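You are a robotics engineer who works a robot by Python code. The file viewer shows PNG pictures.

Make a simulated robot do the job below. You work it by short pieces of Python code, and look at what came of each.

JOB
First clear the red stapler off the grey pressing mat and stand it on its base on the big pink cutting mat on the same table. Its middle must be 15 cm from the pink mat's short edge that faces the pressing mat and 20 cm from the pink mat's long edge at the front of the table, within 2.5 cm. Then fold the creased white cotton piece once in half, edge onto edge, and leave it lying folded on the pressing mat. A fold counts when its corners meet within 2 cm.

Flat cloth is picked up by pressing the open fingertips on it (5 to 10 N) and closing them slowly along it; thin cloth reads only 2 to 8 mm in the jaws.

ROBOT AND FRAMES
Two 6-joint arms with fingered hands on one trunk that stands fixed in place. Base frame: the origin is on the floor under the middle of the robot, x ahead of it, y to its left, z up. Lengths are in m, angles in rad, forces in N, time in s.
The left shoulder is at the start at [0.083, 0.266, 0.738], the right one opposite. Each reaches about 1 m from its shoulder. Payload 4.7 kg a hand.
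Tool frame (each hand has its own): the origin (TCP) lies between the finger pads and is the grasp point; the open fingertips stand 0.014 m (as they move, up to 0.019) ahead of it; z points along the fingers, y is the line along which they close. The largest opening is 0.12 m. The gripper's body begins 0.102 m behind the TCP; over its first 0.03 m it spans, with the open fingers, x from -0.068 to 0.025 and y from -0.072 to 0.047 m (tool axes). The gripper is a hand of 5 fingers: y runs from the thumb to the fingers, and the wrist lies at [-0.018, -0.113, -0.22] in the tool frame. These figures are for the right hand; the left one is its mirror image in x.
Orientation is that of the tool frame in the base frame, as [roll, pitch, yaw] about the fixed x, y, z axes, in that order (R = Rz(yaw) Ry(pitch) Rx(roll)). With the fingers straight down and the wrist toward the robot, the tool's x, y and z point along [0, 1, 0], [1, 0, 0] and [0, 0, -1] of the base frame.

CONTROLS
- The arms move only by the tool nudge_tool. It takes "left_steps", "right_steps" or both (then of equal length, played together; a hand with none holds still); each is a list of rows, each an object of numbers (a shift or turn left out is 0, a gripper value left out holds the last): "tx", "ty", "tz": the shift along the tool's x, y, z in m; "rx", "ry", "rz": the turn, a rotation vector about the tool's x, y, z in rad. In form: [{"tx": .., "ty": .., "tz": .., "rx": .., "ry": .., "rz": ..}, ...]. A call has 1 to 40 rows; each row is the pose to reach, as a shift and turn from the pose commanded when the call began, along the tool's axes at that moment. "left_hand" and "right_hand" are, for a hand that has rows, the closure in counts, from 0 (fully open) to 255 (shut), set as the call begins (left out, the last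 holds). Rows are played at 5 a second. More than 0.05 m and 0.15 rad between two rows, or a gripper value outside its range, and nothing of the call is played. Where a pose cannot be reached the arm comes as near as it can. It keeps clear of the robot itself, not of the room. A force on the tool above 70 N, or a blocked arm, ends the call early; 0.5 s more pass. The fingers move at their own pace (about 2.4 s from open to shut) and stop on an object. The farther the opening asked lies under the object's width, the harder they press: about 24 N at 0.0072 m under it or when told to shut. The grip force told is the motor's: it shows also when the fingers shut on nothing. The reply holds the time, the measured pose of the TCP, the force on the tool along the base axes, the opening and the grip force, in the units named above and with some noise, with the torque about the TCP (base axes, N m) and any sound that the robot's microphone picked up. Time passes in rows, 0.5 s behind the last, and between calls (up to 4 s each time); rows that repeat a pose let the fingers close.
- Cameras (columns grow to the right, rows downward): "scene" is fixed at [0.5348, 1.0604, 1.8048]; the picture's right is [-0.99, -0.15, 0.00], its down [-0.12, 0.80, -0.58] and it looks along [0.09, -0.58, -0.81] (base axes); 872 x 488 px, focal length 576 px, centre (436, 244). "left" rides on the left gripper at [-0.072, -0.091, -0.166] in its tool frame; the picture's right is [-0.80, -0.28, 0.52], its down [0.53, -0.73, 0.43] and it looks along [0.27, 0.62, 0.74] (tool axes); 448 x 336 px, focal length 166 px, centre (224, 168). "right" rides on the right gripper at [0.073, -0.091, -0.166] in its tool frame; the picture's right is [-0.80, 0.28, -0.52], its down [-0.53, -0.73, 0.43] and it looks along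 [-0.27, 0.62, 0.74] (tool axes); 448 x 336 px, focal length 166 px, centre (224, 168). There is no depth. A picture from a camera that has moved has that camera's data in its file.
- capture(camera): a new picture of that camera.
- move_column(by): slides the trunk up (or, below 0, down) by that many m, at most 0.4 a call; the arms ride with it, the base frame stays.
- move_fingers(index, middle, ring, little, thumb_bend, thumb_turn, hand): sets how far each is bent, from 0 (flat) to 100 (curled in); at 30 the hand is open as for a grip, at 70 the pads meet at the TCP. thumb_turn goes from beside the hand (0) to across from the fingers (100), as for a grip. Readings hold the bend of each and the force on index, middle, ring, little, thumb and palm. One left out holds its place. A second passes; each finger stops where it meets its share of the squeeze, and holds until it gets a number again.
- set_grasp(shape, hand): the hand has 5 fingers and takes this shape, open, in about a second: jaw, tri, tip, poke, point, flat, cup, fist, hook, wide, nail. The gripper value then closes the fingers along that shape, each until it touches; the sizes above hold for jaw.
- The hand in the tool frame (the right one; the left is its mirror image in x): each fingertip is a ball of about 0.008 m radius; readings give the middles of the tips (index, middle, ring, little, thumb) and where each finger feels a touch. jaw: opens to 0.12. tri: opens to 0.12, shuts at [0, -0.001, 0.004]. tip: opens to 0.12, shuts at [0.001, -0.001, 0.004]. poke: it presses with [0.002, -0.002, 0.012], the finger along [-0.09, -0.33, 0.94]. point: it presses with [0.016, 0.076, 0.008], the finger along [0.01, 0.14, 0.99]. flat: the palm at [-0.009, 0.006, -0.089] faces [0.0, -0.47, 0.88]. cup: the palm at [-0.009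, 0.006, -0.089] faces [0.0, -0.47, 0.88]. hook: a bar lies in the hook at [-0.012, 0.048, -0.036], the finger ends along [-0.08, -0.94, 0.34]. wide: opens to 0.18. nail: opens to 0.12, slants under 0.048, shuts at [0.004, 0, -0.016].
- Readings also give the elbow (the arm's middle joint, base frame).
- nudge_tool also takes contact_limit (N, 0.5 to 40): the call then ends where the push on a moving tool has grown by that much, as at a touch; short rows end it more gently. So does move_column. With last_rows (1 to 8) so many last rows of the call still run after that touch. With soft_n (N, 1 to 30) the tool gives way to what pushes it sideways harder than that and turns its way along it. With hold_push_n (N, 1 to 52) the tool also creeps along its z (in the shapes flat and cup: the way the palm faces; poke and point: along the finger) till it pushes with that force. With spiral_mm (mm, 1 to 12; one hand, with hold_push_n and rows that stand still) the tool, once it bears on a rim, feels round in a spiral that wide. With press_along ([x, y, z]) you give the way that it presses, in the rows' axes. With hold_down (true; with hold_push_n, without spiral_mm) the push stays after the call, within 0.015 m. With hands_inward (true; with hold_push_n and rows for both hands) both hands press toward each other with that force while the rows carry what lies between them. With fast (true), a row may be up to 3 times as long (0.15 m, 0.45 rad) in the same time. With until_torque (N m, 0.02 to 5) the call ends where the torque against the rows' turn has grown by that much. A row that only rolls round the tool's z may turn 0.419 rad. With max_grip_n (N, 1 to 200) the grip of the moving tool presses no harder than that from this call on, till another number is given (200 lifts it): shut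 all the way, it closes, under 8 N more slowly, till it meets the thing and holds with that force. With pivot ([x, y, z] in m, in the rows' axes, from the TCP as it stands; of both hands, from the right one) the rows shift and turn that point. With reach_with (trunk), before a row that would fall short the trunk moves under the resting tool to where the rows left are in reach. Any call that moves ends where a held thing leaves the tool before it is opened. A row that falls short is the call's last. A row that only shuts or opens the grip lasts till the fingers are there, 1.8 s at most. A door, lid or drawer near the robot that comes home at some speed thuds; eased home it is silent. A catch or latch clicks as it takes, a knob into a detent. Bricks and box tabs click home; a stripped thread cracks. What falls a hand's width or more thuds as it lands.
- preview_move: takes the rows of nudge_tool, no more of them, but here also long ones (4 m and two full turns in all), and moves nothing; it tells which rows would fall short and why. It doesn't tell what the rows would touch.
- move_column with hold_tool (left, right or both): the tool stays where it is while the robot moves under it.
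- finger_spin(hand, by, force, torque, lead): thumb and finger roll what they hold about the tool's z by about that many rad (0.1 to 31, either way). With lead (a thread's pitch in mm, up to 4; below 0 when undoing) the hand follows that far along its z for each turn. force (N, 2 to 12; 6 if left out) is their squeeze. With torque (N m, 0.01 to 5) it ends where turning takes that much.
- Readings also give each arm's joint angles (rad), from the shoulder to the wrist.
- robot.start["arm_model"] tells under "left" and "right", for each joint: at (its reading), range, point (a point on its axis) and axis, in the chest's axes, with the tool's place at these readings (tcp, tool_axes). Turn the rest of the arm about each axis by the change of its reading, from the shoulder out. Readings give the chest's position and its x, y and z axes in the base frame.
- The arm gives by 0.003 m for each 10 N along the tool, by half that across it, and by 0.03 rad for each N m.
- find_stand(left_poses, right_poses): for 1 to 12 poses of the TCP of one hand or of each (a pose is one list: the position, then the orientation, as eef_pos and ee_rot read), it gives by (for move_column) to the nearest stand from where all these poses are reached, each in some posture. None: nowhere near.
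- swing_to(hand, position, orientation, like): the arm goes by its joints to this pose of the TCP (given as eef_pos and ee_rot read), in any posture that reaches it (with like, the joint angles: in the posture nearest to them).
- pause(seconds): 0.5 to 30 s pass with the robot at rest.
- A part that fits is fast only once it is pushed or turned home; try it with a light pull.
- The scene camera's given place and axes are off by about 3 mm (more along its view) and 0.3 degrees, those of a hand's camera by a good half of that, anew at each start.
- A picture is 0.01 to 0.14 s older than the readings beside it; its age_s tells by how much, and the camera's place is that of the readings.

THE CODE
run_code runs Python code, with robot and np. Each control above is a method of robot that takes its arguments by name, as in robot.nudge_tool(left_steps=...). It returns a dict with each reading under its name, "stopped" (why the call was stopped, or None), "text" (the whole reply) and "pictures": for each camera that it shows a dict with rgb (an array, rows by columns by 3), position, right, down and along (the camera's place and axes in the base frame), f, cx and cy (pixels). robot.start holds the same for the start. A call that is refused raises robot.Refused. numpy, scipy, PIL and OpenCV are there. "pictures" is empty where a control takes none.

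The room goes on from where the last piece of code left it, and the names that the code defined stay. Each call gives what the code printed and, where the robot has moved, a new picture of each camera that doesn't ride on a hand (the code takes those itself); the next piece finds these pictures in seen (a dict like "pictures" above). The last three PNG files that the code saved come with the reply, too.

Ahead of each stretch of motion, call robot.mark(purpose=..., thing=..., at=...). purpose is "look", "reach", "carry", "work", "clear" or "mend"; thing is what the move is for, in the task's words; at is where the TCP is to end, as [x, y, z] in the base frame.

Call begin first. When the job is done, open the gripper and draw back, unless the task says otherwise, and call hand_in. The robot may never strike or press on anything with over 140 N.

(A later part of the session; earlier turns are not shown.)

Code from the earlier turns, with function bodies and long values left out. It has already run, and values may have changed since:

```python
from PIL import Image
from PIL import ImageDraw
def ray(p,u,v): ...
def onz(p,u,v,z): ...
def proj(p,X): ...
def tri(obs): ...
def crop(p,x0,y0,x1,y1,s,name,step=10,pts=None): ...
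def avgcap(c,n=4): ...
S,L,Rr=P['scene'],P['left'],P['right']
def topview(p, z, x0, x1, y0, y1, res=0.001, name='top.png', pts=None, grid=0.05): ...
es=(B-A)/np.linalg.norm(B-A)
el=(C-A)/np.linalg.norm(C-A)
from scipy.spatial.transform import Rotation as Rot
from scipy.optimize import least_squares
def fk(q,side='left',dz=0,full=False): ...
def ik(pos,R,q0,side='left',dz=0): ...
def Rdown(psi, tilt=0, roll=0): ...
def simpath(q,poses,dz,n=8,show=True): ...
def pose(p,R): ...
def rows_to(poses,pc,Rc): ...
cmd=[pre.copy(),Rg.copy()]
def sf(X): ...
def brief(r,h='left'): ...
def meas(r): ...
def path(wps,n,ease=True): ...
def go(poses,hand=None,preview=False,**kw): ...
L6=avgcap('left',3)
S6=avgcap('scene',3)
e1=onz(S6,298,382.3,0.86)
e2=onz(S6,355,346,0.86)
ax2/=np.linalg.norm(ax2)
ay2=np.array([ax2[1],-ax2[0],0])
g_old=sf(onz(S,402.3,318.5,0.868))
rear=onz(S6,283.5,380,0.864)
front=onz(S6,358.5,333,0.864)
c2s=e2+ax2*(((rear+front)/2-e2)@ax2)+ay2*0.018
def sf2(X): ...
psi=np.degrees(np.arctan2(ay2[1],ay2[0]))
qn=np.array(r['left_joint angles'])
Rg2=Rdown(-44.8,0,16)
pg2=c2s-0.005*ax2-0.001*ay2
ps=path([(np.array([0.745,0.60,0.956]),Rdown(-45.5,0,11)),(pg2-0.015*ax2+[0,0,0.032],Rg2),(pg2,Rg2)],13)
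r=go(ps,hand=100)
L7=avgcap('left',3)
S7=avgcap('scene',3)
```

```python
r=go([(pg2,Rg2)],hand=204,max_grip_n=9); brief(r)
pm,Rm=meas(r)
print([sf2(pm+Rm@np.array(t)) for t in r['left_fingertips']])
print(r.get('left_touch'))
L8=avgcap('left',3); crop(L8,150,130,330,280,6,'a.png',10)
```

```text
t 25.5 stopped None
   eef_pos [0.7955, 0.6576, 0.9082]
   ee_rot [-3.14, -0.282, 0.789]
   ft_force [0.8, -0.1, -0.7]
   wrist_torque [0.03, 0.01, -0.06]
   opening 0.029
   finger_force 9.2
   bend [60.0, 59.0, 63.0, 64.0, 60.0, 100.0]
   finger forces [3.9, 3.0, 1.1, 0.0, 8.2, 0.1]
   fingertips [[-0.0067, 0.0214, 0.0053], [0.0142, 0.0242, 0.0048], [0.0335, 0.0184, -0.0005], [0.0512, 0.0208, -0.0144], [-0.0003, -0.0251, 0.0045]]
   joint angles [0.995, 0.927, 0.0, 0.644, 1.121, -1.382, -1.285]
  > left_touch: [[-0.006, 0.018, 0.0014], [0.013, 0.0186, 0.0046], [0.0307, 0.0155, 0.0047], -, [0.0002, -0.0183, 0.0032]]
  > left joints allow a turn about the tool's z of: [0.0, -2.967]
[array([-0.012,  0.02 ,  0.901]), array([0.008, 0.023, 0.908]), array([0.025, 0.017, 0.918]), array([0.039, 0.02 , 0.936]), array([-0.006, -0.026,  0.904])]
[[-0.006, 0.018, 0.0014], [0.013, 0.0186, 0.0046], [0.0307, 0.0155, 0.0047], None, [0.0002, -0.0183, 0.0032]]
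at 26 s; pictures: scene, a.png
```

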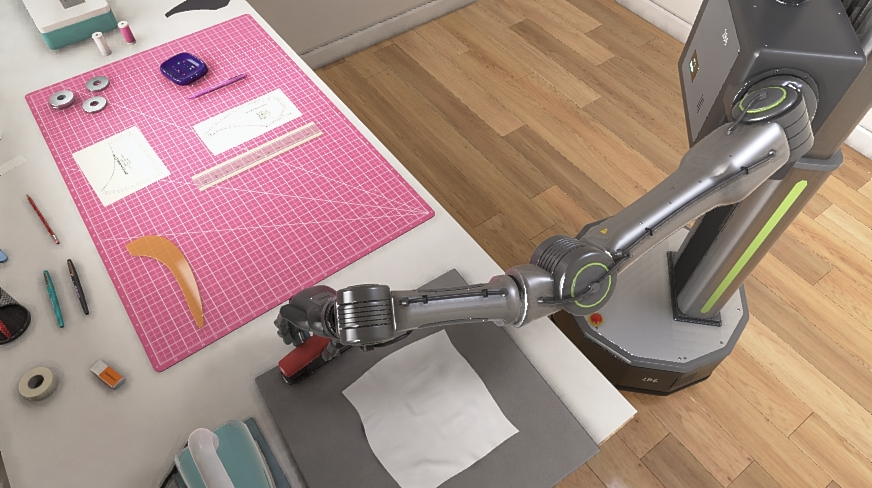

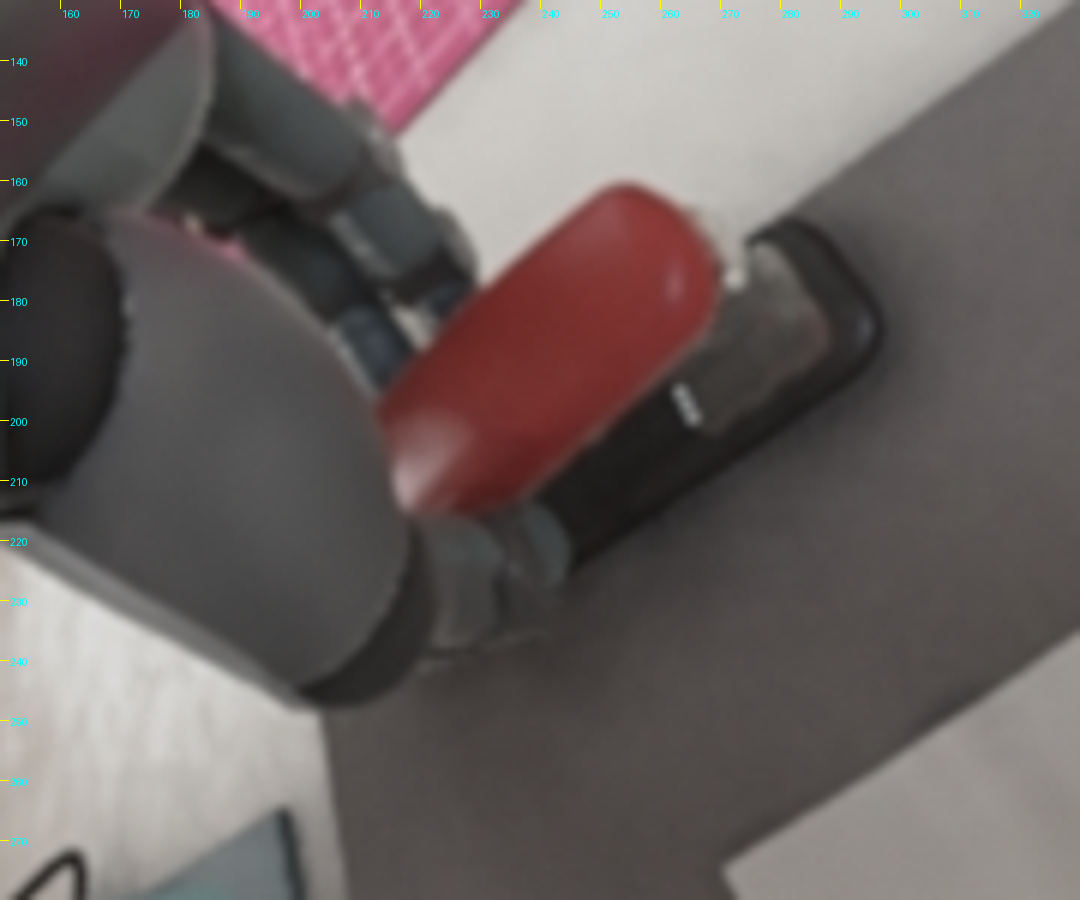

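```python
off=c2s[:2]-pm[:2]; print('stapler middle from TCP',off)
pt=np.array([0.8985-0.0048,0.338-0.0040,0.9015])
robot.mark(purpose='carry',thing='red stapler',at=pt.tolist())
r=go(path([(pg2+[0,-0.002,0.025],Rg2)],6)); brief(r)
L9=avgcap('left',3); crop(L9,150,130,330,280,6,'a.png',10)
```

```text
stapler middle from TCP [0.006 0.004]
t 27.2 stopped None
   eef_pos [0.7967, 0.6554, 0.9313]
   ee_rot [-3.14, -0.28, 0.79]
   ft_force [-0.1, -0.4, -1.5]
   wrist_torque [-0.02, -0.01, -0.03]
   opening 0.0266
   finger_force 9.4
   bend [62.0, 59.0, 65.0, 65.0, 61.0, 100.0]
   finger forces [3.5, 4.5, 0.0, 0.1, 8.2, 0.1]
   fingertips [[-0.007, 0.0201, 0.0053], [0.0135, 0.0233, 0.0057], [0.0316, 0.018, -0.0001], [0.0505, 0.019, -0.0135], [-0.0007, -0.0241, 0.003]]
   joint angles [1.026, 0.937, 0.0, 0.654, 1.108, -1.415, -1.26]
  > left_touch: [[-0.0037, 0.017, -0.0018], [0.0124, 0.0183, 0.0059], -, -, [-0.0011, -0.0172, 0.0028]]
  > left joints allow a turn about the tool's z of: [0.175, -2.967]
at 27 s; pictures: scene, a.png
```

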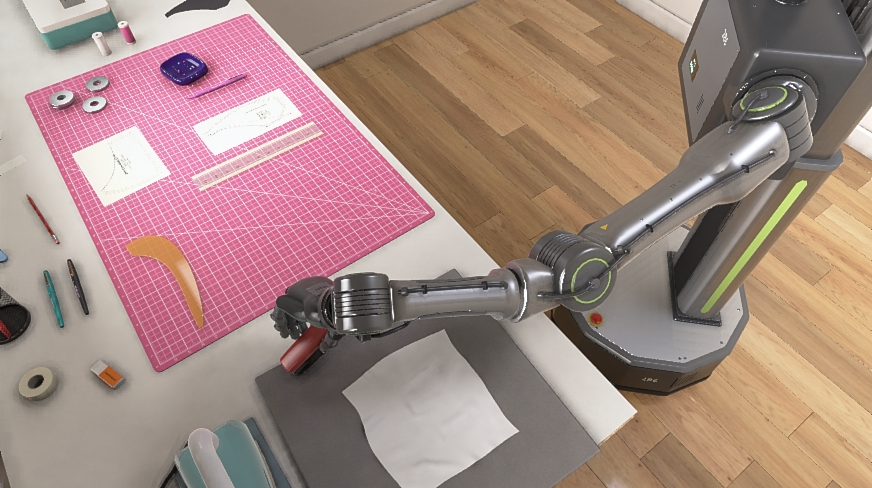

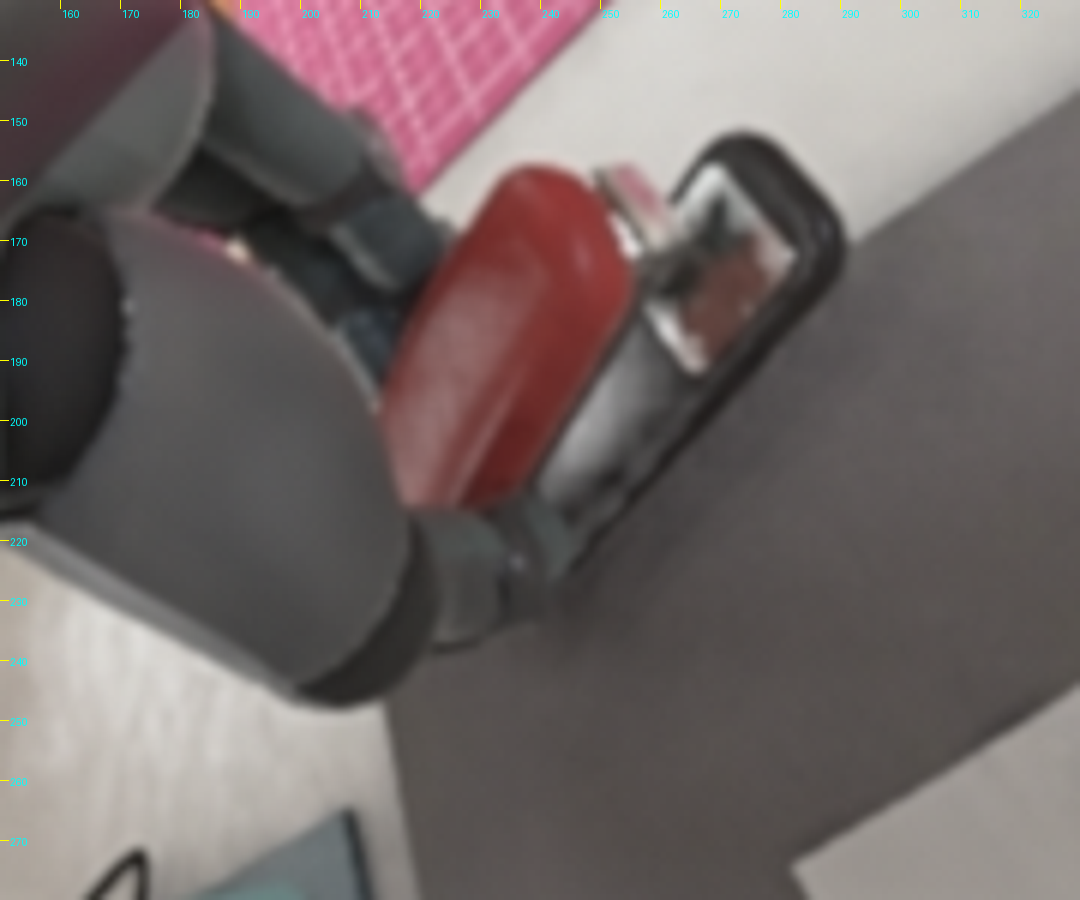

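```python
S9=avgcap('scene',4); crop(S9,255,280,385,400,9,'b.png',10)
L9b=avgcap('left',3); crop(L9b,150,130,330,280,6,'a.png',10)
print(robot.capture(camera='left').keys())
```

```text
dict_keys(['stopped', 'text', 'taken', 'pictures'])
at 27 s; pictures: b.png, a.png
```

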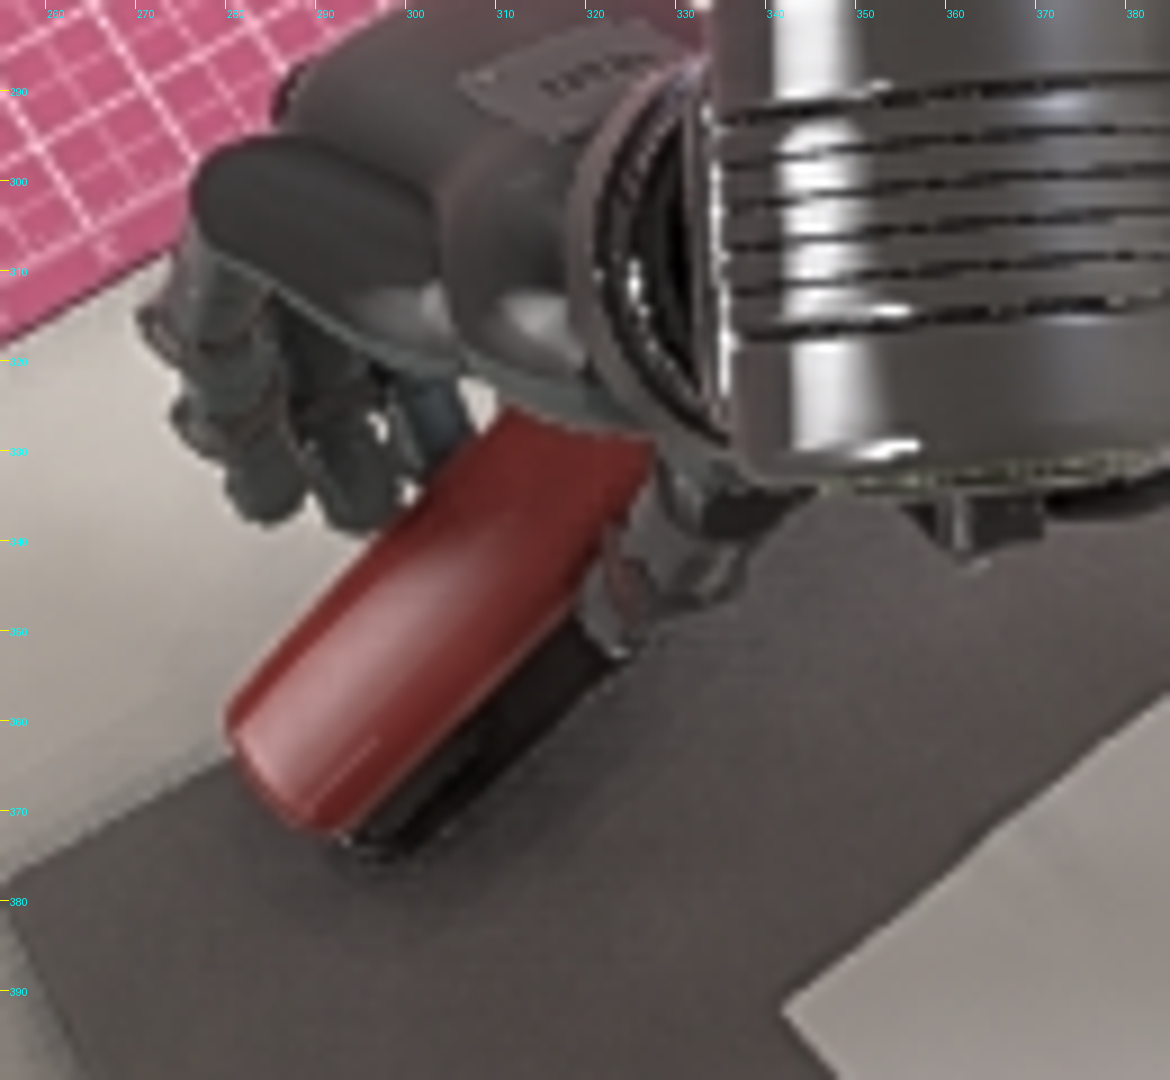

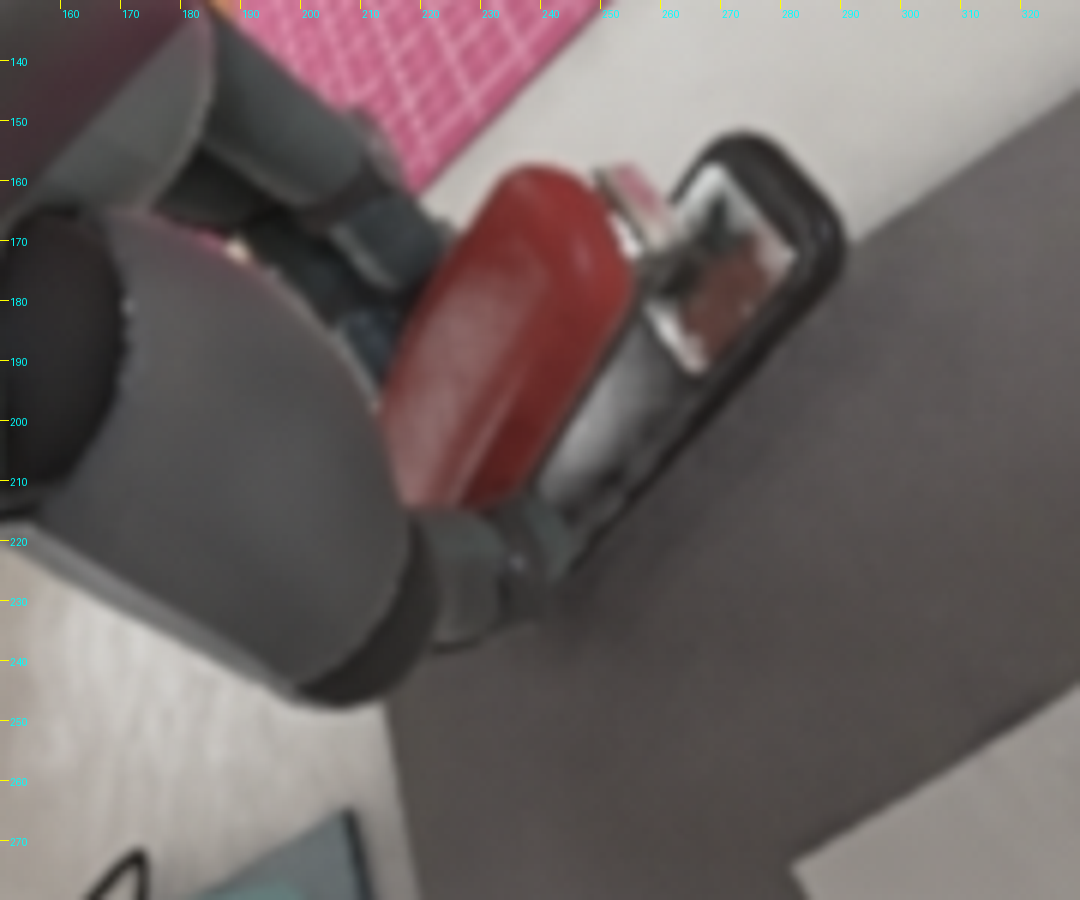

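```python
def onplane(p,u,v,P0,n):
    o,d=ray(p,u,v); return o+d*((P0-o)@n)/(d@n)
featL=[((288.5,184.5),(282.5,172.3),0.869),((268.5,202.5),(266,192.5),0.869),((278.5,171),(269.3,157.3),0.869),((282.5,167),(274,152),0.866),((297,184),(290.7,169),0.863),((254,160.5),(239.5,157.3),0.917),((269.8,177.5),(255.8,176.5),0.910)]
featS=[((291,384.3),(298,375.5),0.860),((289,377),(290.5,372.5),0.887),((278,363.5),(280,360),0.897)]
XL=np.array([onz(L8,*a,z) for a,b,z in featL]); XS=np.array([onz(S6,*a,z) for a,b,z in featS])
print([sf2(x) for x in XL],[sf2(x) for x in XS])
B2=np.array([ax2,-ay2,[0,0,1]]).T
piv=c2s+[0,0,0.045]
def tf(x,X): return (B2@Rot.from_rotvec(x[3:]).as_matrix()@B2.T@(X-piv).T).T+piv+x[:3]
def res(x): return np.r_[(proj(L9,tf(x,XL))-[b for a,b,z in featL]).ravel(),(proj(S9,tf(x,XS))-[b for a,b,z in featS]).ravel()]
s=least_squares(res,np.zeros(6)); print(s.x[:3],np.degrees(s.x[3:]),s.fun)
cs=np.array([c2s+a*ax2+b*ay2 for a in (-0.075,0.075) for b in (-0.018,0.018)])
print(tf(s.x,cs))
```

```text
[array([-0.07 , -0.01 ,  0.869]), array([-0.038, -0.014,  0.869]), array([-0.069,  0.011,  0.869]), array([-0.075,  0.014,  0.866]), array([-0.076, -0.013,  0.863]), array([-0.068,  0.011,  0.917]), array([-0.071, -0.012,  0.91 ])] [array([ 0.069, -0.014,  0.86 ]), array([ 0.066, -0.014,  0.887]), array([0.07 , 0.014, 0.897])]
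[ 0.001 -0.001  0.026] [-8.252 15.507  3.651] [-0.014 -0.883  1.586  0.548  0.759  1.161 -0.625  1.048  0.701 -0.348 -2.182  1.932  0.735 -2.233 -1.452 -0.656  1.537 -0.869 -1.246  0.025]
[[0.737 0.605 0.906]
 [0.764 0.582 0.911]
 [0.834 0.712 0.865]
 [0.861 0.689 0.87 ]]
at 27 s; pictures: none, as the robot has not moved
```

```python
pa=cmd[0].copy()
p1=pa+(pt-pa)*0.33; p1[2]=0.945
w=pa+(pt-pa)*0.05; w[2]=0.943
r=go(path([(w,Rg2),(p1,Rg2)],10)); brief(r)
L10=avgcap('left',3); crop(L10,150,130,330,280,6,'a.png',10)
S10=avgcap('scene',3); crop(S10,255,220,385,350,8,'b.png',10)
```

```text
t 29.7 stopped None
   eef_pos [0.8274, 0.5488, 0.945]
   ee_rot [3.141, -0.277, 0.791]
   ft_force [0.0, -0.6, -2.5]
   wrist_torque [-0.01, 0.05, -0.03]
   opening 0.0254
   finger_force 7.9
   bend [62.0, 59.0, 65.0, 65.0, 61.0, 100.0]
   finger forces [1.8, 4.6, 0.1, 0.0, 6.4, 0.1]
   fingertips [[-0.007, 0.0201, 0.0053], [0.0137, 0.0246, 0.0059], [0.0316, 0.018, -0.0001], [0.0505, 0.019, -0.0135], [0.0005, -0.0235, 0.0043]]
   joint angles [1.0, 0.82, 0.0, 0.922, 0.998, -1.457, -0.997]
  > left_touch: [[-0.0046, 0.0169, -0.002], [0.0134, 0.0179, 0.006], -, -, [0.0016, -0.0166, 0.0023]]
  > left joints allow a turn about the tool's z of: [0.349, -2.967]
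at 30 s; pictures: scene, a.png, b.png
```

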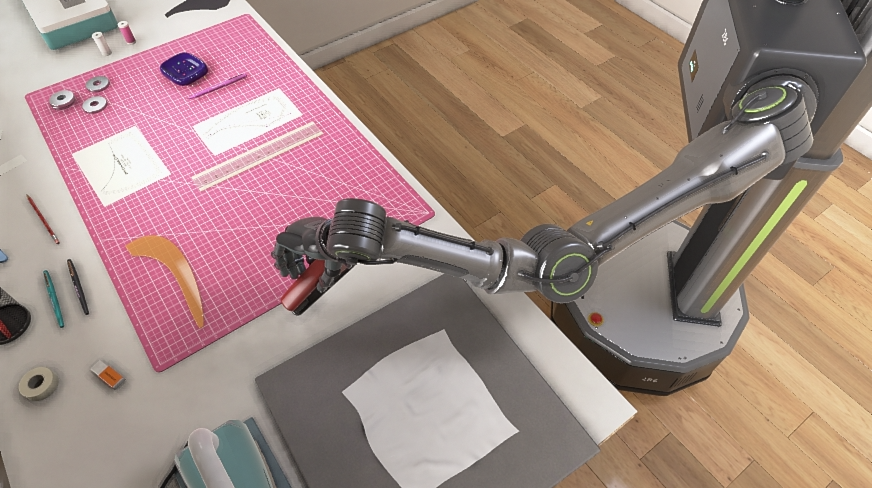

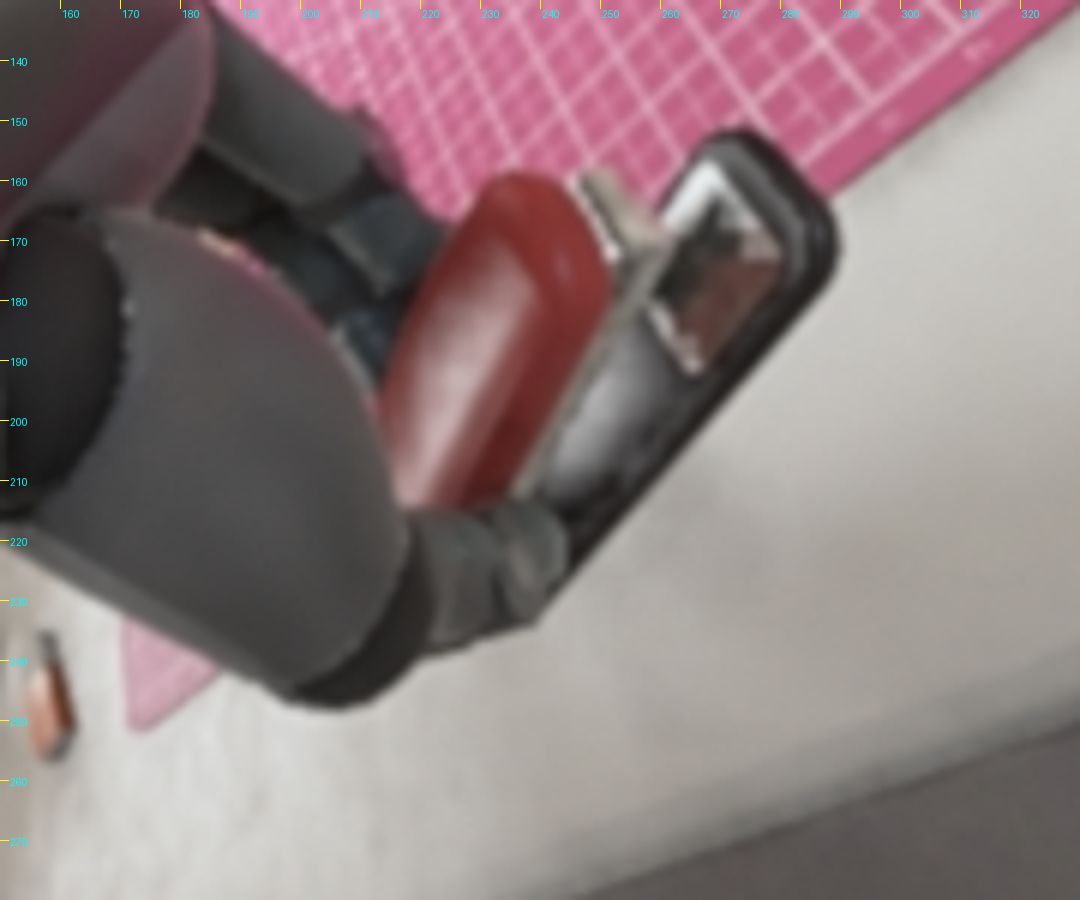

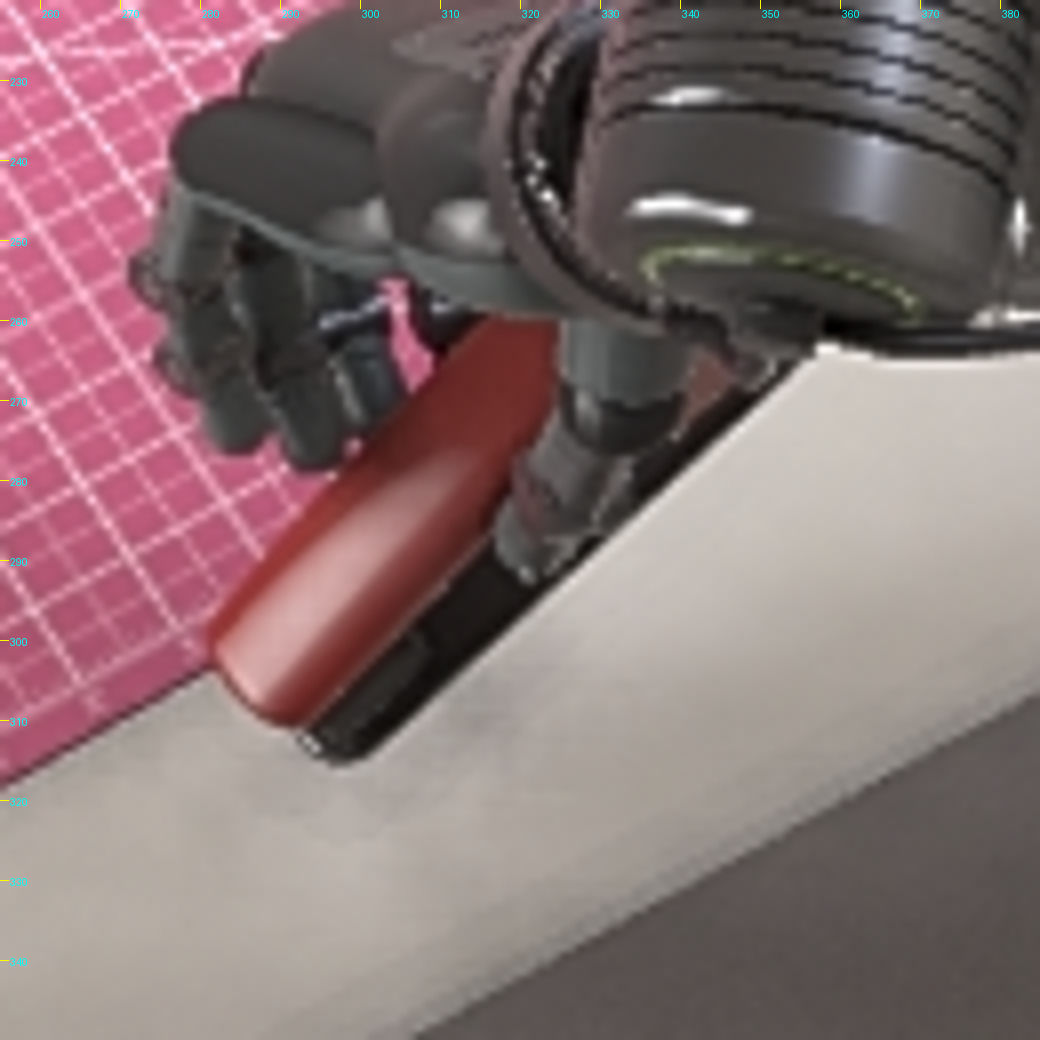

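```python
Rt=Rdown(-45,0,30)
ph=pt.copy(); ph[2]=0.928
ps=path([((p1+ph)/2+[0,0,0.004],Rdown(-45,0,23)),(ph,Rt)],14)
txt=robot.preview_move(left_steps=rows_to(ps+[(pt-[0,0,0.01],Rt)],cmd[0],cmd[1]))['text']; print(txt)
if 'every row is in reach' in txt:
    r=go(ps); brief(r); print(r['left_elbow'])
    L11=avgcap('left',3); crop(L11,150,130,330,280,6,'a.png',10)
    S11=avgcap('scene',3); crop(S11,240,130,370,260,8,'b.png',10)
```

```text
every row is in reach
left fingertips at the last pose, as now bent (base frame): [[0.905, 0.316, 0.883], [0.921, 0.325, 0.892], [0.926, 0.34, 0.907], [0.932, 0.346, 0.929], [0.878, 0.351, 0.888]]
t 33.5 stopped None
   eef_pos [0.8922, 0.3328, 0.9261]
   ee_rot [-3.14, -0.525, 0.781]
   ft_force [-0.2, 0.4, -1.7]
   wrist_torque [-0.02, 0.01, -0.01]
   opening 0.0271
   finger_force 8.5
   bend [63.0, 59.0, 65.0, 66.0, 60.0, 100.0]
   finger forces [2.6, 5.6, 0.0, 0.1, 8.1, 0.1]
   fingertips [[-0.0068, 0.0182, 0.0045], [0.0133, 0.0238, 0.0048], [0.0316, 0.018, -0.0001], [0.0505, 0.019, -0.0135], [0.0003, -0.0236, 0.0033]]
   joint angles [0.988, 0.428, 0.0, 1.229, 0.483, -1.391, -0.794]
  > left_touch: [[-0.0041, 0.0147, 0.0003], [0.0122, 0.0176, 0.0055], -, -, [-0.0003, -0.0172, 0.004]]
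  > left joints allow a turn about the tool's z of: [0.873, -2.618]
[0.4598, 0.3761, 0.9633]
at 34 s; pictures: scene, a.png, b.png
```

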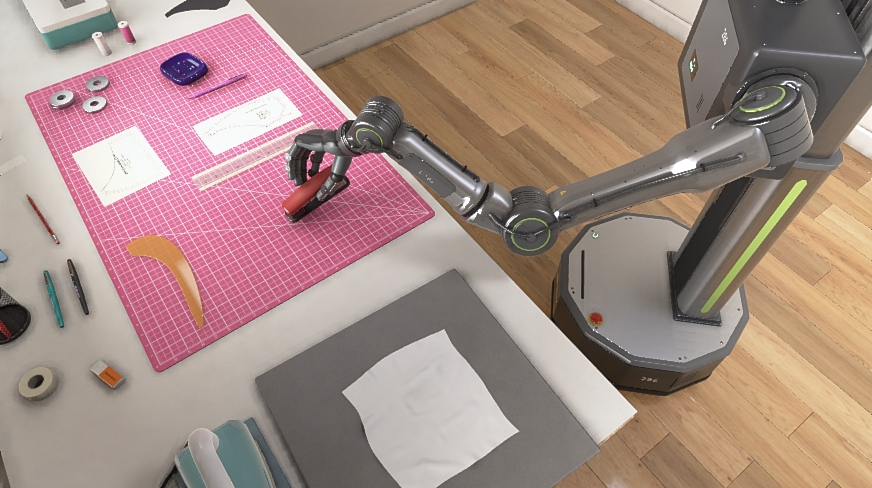

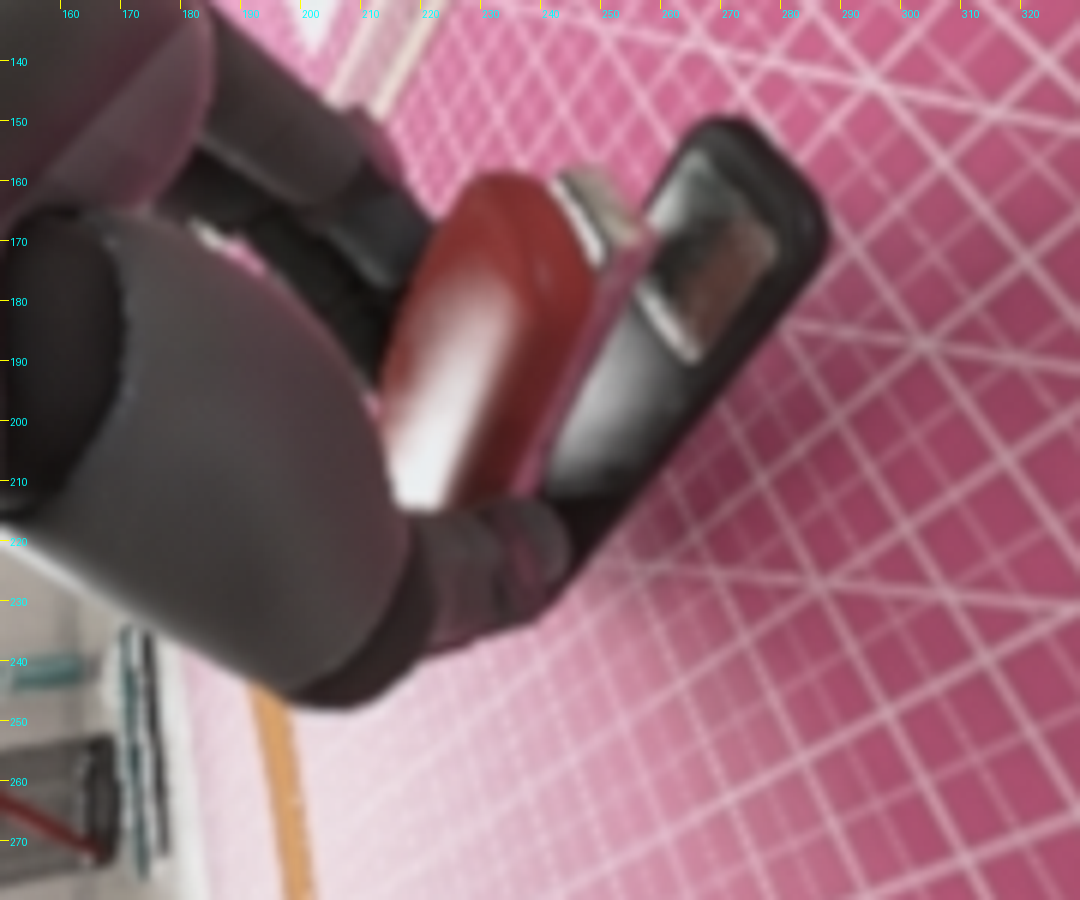

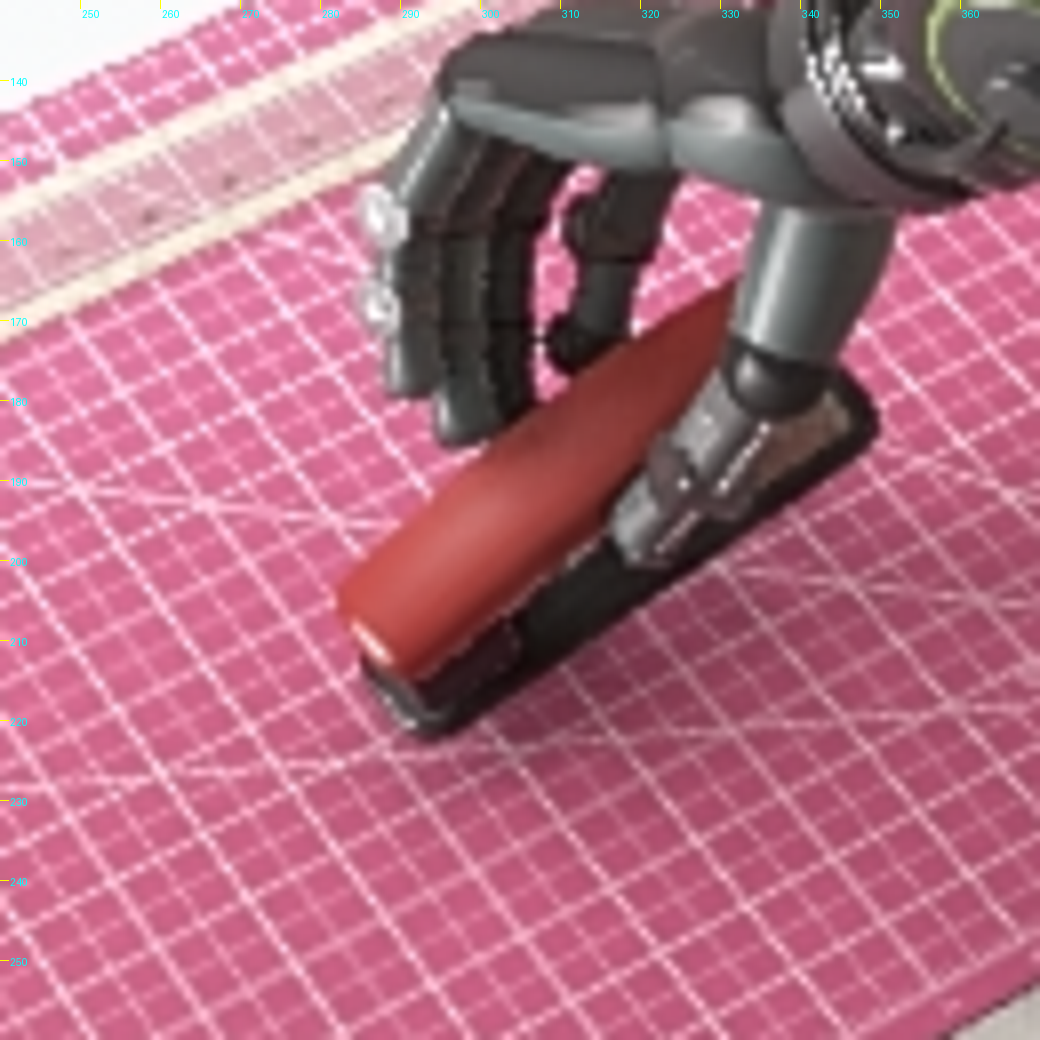

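```python
uvL=[(279.5,171.3),(265.5,190.5),(266,155),(271.5,149.3),(288.7,168),(233.5,158.5),(248.8,178)]
uvS=[(294,222.5),(291,215),(282,205.5)]
XS2=np.vstack([XS,onz(S6,360.8,338,0.863)]); uvS.append((349.8,183))
def res(x): return np.r_[(proj(L11,tf(x,XL))-uvL).ravel(),(proj(S11,tf(x,XS2))-uvS).ravel()]
s=least_squares(res,np.r_[0.1,-0.32,0.02,0,0,0]); print(s.x[:3],np.degrees(s.x[3:]),s.fun)
print(tf(s.x,cs)); print('middle',tf(s.x,np.array([c2s+[0,0,0.025]])))
```

```text
[ 0.098 -0.326  0.02 ] [-7.681  8.608  0.613] [ 0.423 -1.502  1.525  0.908  1.773  1.3   -0.473  1.22   0.413 -1.375 -2.795  2.276  0.54  -2.127 -0.714 -0.444 -0.266  0.167 -1.296 -1.087  0.189  0.156]
[[0.833 0.286 0.89 ]
 [0.859 0.262 0.895]
 [0.938 0.392 0.868]
 [0.964 0.367 0.872]]
middle [[0.899 0.332 0.906]]
at 34 s; pictures: none, as the robot has not moved
```

```python
ps=[(ph+np.array([0,0.004*min(1,i/3),-0.004*i]),Rt) for i in range(1,9)]
r=go(ps,contact_limit=5); brief(r)
L12=avgcap('left',3); crop(L12,150,130,330,280,6,'a.png',10)
S12=avgcap('scene',3); crop(S12,240,130,370,260,8,'b.png',10)
```

```text
t 35.5 stopped None
   eef_pos [0.8935, 0.3359, 0.8992]
   ee_rot [-3.14, -0.529, 0.778]
   ft_force [-2.0, -1.1, 1.0]
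   wrist_torque [0.09, -0.1, 0.02]
   opening 0.0271
   finger_force 8.9
   bend [63.0, 60.0, 64.0, 66.0, 60.0, 100.0]
   finger forces [3.8, 7.8, 0.3, 0.0, 8.8, 0.1]
   fingertips [[-0.0068, 0.0182, 0.0045], [0.014, 0.024, 0.0051], [0.0316, 0.018, -0.0001], [0.0505, 0.019, -0.0135], [0.0003, -0.0236, 0.0033]]
   joint angles [0.951, 0.421, 0.0, 1.215, 0.48, -1.339, -0.815]
  > left_touch: [[-0.0051, 0.0168, -0.0033], [0.0126, 0.0177, 0.0042], [0.0265, 0.0159, 0.008], -, [0.0004, -0.0166, 0.0028]]
  > left joints allow a turn about the tool's z of: [0.873, -2.618]
at 36 s; pictures: scene, a.png, b.png
```

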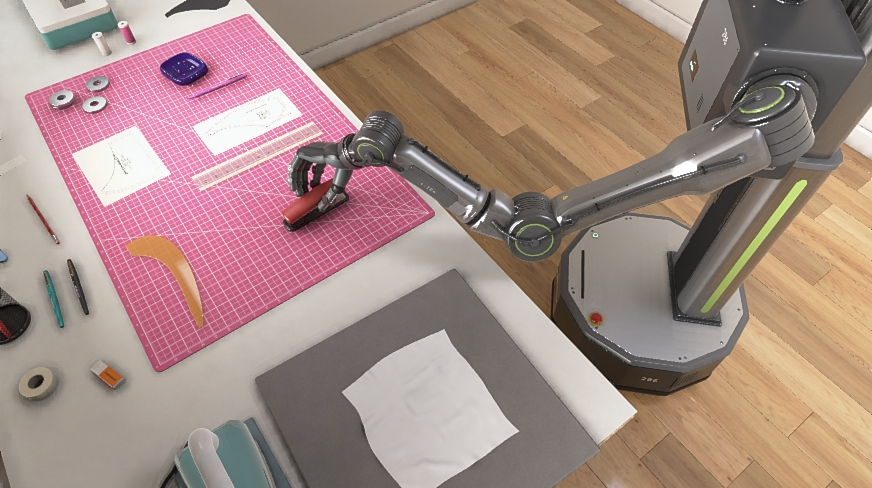

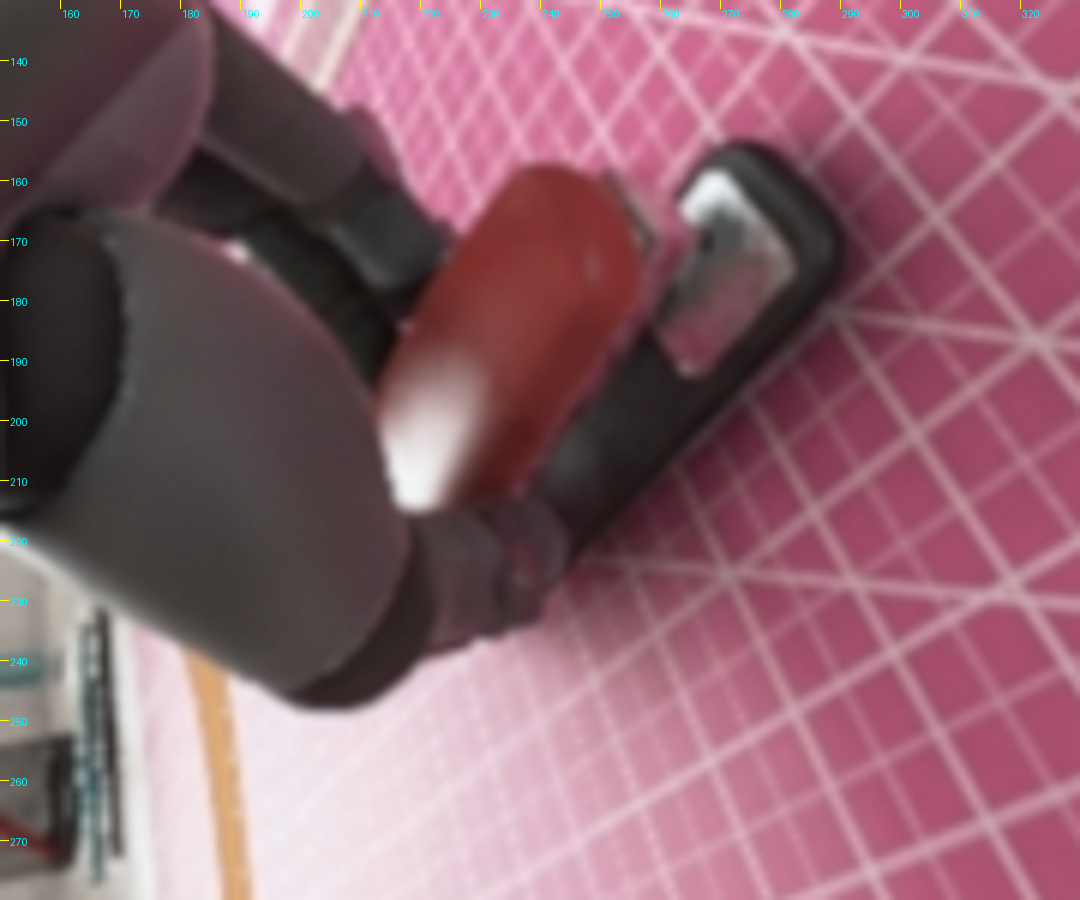

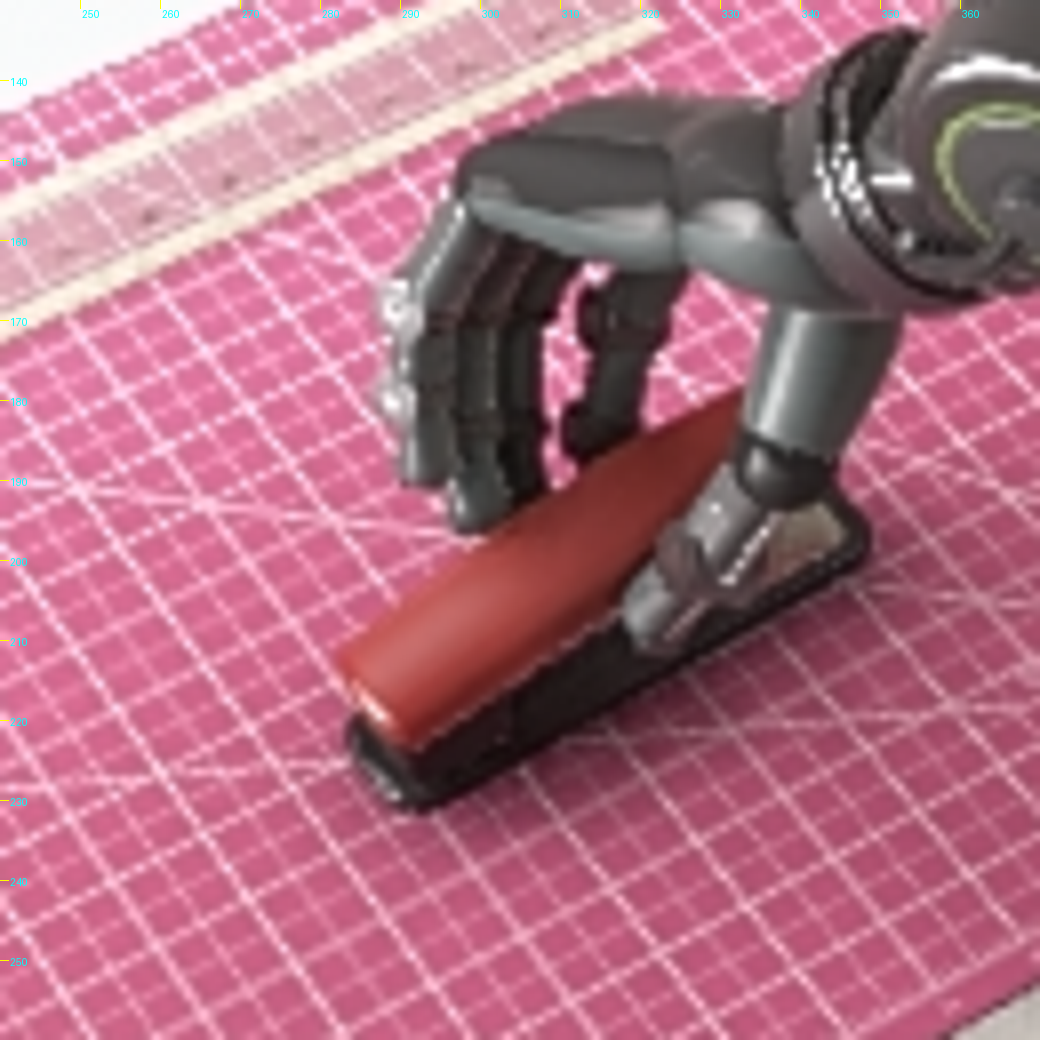

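```python
uvL=[(283,174.3),(265.3,192.8),(269.3,158),(274,153.3),(290.7,170),(241,157),(257.3,175.5)]
uvS=[(292.3,231.7),(290.5,223.5),(282,212.5),(348.9,197.7)]
def res(x): return np.r_[(proj(L12,tf(x,XL))-uvL).ravel(),(proj(S12,tf(x,XS2))-uvS).ravel()]
s=least_squares(res,np.r_[0.1,-0.32,0.0,0,0,0]); print(s.x[:3],np.degrees(s.x[3:]),s.fun)
print(tf(s.x,cs)); m=tf(s.x,np.array([c2s+[0,0,0.025]]))[0]; print('middle',m)
Ap=np.array([0.651,0.3035,0.853]); print('from short edge',(m-Ap)@el,'from front edge',(m-Ap)@es)
```

```text
[ 0.096 -0.32  -0.005] [-8.578 -1.179  1.505] [-0.547 -1.982  1.472  0.638  1.001  1.31  -0.301  0.787  0.549 -0.152 -1.907  1.66   0.732 -1.518 -1.047 -0.778  0.314 -0.167 -0.523 -0.487  0.137  0.079]
[[0.839 0.295 0.851]
 [0.865 0.271 0.856]
 [0.941 0.404 0.854]
 [0.967 0.38  0.859]]
middle [0.9  0.34 0.88]
from short edge 0.14980533642911556 from front edge 0.2018875735895239
at 36 s; pictures: none, as the robot has not moved
```

```python
import time
def make_cloth(n=13,Lx=0.21,diag=0):
    u=np.linspace(-Lx/2,Lx/2,n); X=np.array([[a,b,0] for a in u for b in u])  # x: fold direction (far=+), y: along edge
    id_=lambda i,j:i*n+j; T=[]
    for i in range(n-1):
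        for j in range(n-1):
            a,b,c,d=id_(i,j),id_(i+1,j),id_(i+1,j+1),id_(i,j+1)
            if diag==0 or (i+j)%2: T+= [(a,b,c),(a,c,d)]
            else: T+=[(a,b,d),(b,c,d)]
    E={}
    for t in T:
        for k in range(3):
            e=tuple(sorted((t[k],t[(k+1)%3]))); E.setdefault(e,[]).append(t[(k+2)%3])
    Q=np.zeros((n*n,n*n))
    def cot(a,b): return a@b/np.linalg.norm(np.cross(a,b))
    for (a,b),o in E.items():
        if len(o)==2:
            c,d=o; e0=X[b]-X[a];e1=X[c]-X[a];e2=X[d]-X[a];e3=X[c]-X[b];e4=X[d]-X[b]
            c01,c02,c03,c04=cot(e0,e1),cot(e0,e2),cot(-e0,e3),cot(-e0,e4)
            K=np.array([c03+c04,c01+c02,-c01-c03,-c02-c04]); A=0.5*(np.linalg.norm(np.cross(e0,e1))+np.linalg.norm(np.cross(e0,e2)))
            ii=[a,b,c,d]; Q[np.ix_(ii,ii)]+=np.outer(K,K)/A
    m=np.zeros(n*n)
    for t in T: m[list(t)]+=(Lx/(n-1))**2/6
    return X,np.array(T),np.array(list(E.keys())),Q,m
def simfold(traj,Tt,c=0.025,mu=0.8,n=13,diag=0,ks=3000,dt=0.004,it=12,rel=0.8,snaps=()):
    X0,T,E,Q,m=make_cloth(n,diag=diag); N=len(X0); g=9.81; Bk=c**3*g   # unit area density
    L0=np.linalg.norm(X0[E[:,0]]-X0[E[:,1]],axis=1)
    D=np.zeros((len(E),N)); D[np.arange(len(E)),E[:,0]]=1; D[np.arange(len(E)),E[:,1]]=-1
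    ks=ks*0.2
    Cm=dt*dt*(ks*D.T@D+Bk*Q)
    h=0.21/(n-1); j=n//2
    pins=[(n-2)*n+j,(n-3)*n+j]
    w=np.zeros(N); w[pins]=0.3
    Ai=np.linalg.inv(np.diag(m+w)+Cm); Ai2=np.linalg.inv(np.diag(m)+Cm)
    X=X0.copy(); V=np.zeros_like(X); floor=np.where(X0[:,0]>0.01,0.002,0.0); X[:,2]=floor
    out=[]; dg=1/np.diag(Ai2); lam=np.zeros((N,3))
    for k in range(int((Tt+rel)/dt)):
        t=k*dt; held=t<Tt
        Y=X+dt*V*0.97; Y[:,2]-=g*dt*dt
        if held:
            p,d=traj(t/Tt); tg=np.zeros((N,3)); tg[pins[0]]=p; tg[pins[1]]=p+d*h
        Z=Y.copy()
        for _ in range(it):
            e=D@Z; e*=(L0/np.linalg.norm(e,axis=1))[:,None]
            b=m[:,None]*Y+dt*dt*ks*(D.T@e)
            if held: b=b+w[:,None]*tg
            Z=(Ai if held else Ai2)@(b+lam)
            ln=np.maximum(0,lam[:,2]+m*(floor-Z[:,2]))
            lt=lam[:,:2]-m[:,None]*(Z[:,:2]-X[:,:2]); nt=np.linalg.norm(lt,axis=1)+1e-15
            lam[:,:2]=lt*np.minimum(1,mu*ln/nt)[:,None]; lam[:,2]=ln
        V=(Z-X)/dt; X=Z
        if any(abs(t-s*Tt)<dt/2 for s in snaps): out.append(X.copy())
    out.append(X.copy())
    return out,T,X0
def mktraj(H,tilt=30,xend=-0.105+0.0175,pw=1.0,zend=0.016):
    x0=0.105-0.0175
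    def f(s):
        s0=min(1,s/0.12); s1=max(0,(s-0.12)/0.88); s1=0.5-0.5*np.cos(np.pi*s1); a=np.pi*s1
        x=x0-0.0175*s0; x=x+(xend-x)*(0.5-0.5*np.cos(a)); z=0.002+0.018*s0+(H-0.02)*np.sin(a)**pw+(zend-0.02)*s1
        th=np.radians(-90+90*s0+tilt*min(1,s1*1.6))
        return np.array([x,0,z]),np.array([np.sin(th),0,-np.cos(th)])
    return f
def draw(snaps,T,S=230):
    ims=[]
    for X in snaps:
        im=Image.new('RGB',(S,int(S*1.4)),(90,90,90)); d=ImageDraw.Draw(im); sc=S/0.3
        for t in T[np.argsort(X[T][:,:,2].mean(1))]:
            nrm=np.cross(X[t[1]]-X[t[0]],X[t[2]]-X[t[0]]); nz=nrm[2]/np.linalg.norm(nrm); v=int(120+130*abs(nz))
            d.polygon([(S/2+X[i,0]*sc,S/2-X[i,1]*sc) for i in t],fill=(v,v,v) if nz>0 else (v,v//2+40,60),outline=(60,60,60))
        for t in T: d.polygon([(S/2+X[i,0]*sc,S*1.38-X[i,2]*sc) for i in t],outline=(220,220,255))
        ims.append(np.array(im))
    return np.hstack(ims)
t0=time.time(); rowsI=[]
for c in [0.012,0.025]:
    for H in [0.045,0.09]:
        o,T_,X0=simfold(mktraj(H),3.0,c=c,snaps=(0.3,0.45,0.56,0.7,0.99))
        n=13; X=o[-1]; print(c,H,'corner gaps',np.linalg.norm(X[(n-1)*n]-X[0]).round(3),np.linalg.norm(X[-1]-X[n-1]).round(3),'slide',(X[0]-X0[0]).round(3),time.time()-t0)
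        rowsI.append(draw(o,T_))
Image.fromarray(np.vstack(rowsI)).save('sim.png')
```

```text
0.012 0.045 corner gaps 0.164 0.073 slide [-0.081  0.018  0.028] 3.676215171813965
0.012 0.09 corner gaps 0.11 0.004 slide [ 0.001 -0.005  0.002] 7.503407955169678
0.025 0.045 corner gaps 0.003 0.003 slide [-0.009 -0.001 -0.   ] 11.311188220977783
0.025 0.09 corner gaps 0.01 0.007 slide [0.    0.001 0.001] 15.414255380630493
at 36 s; pictures: sim.png
```

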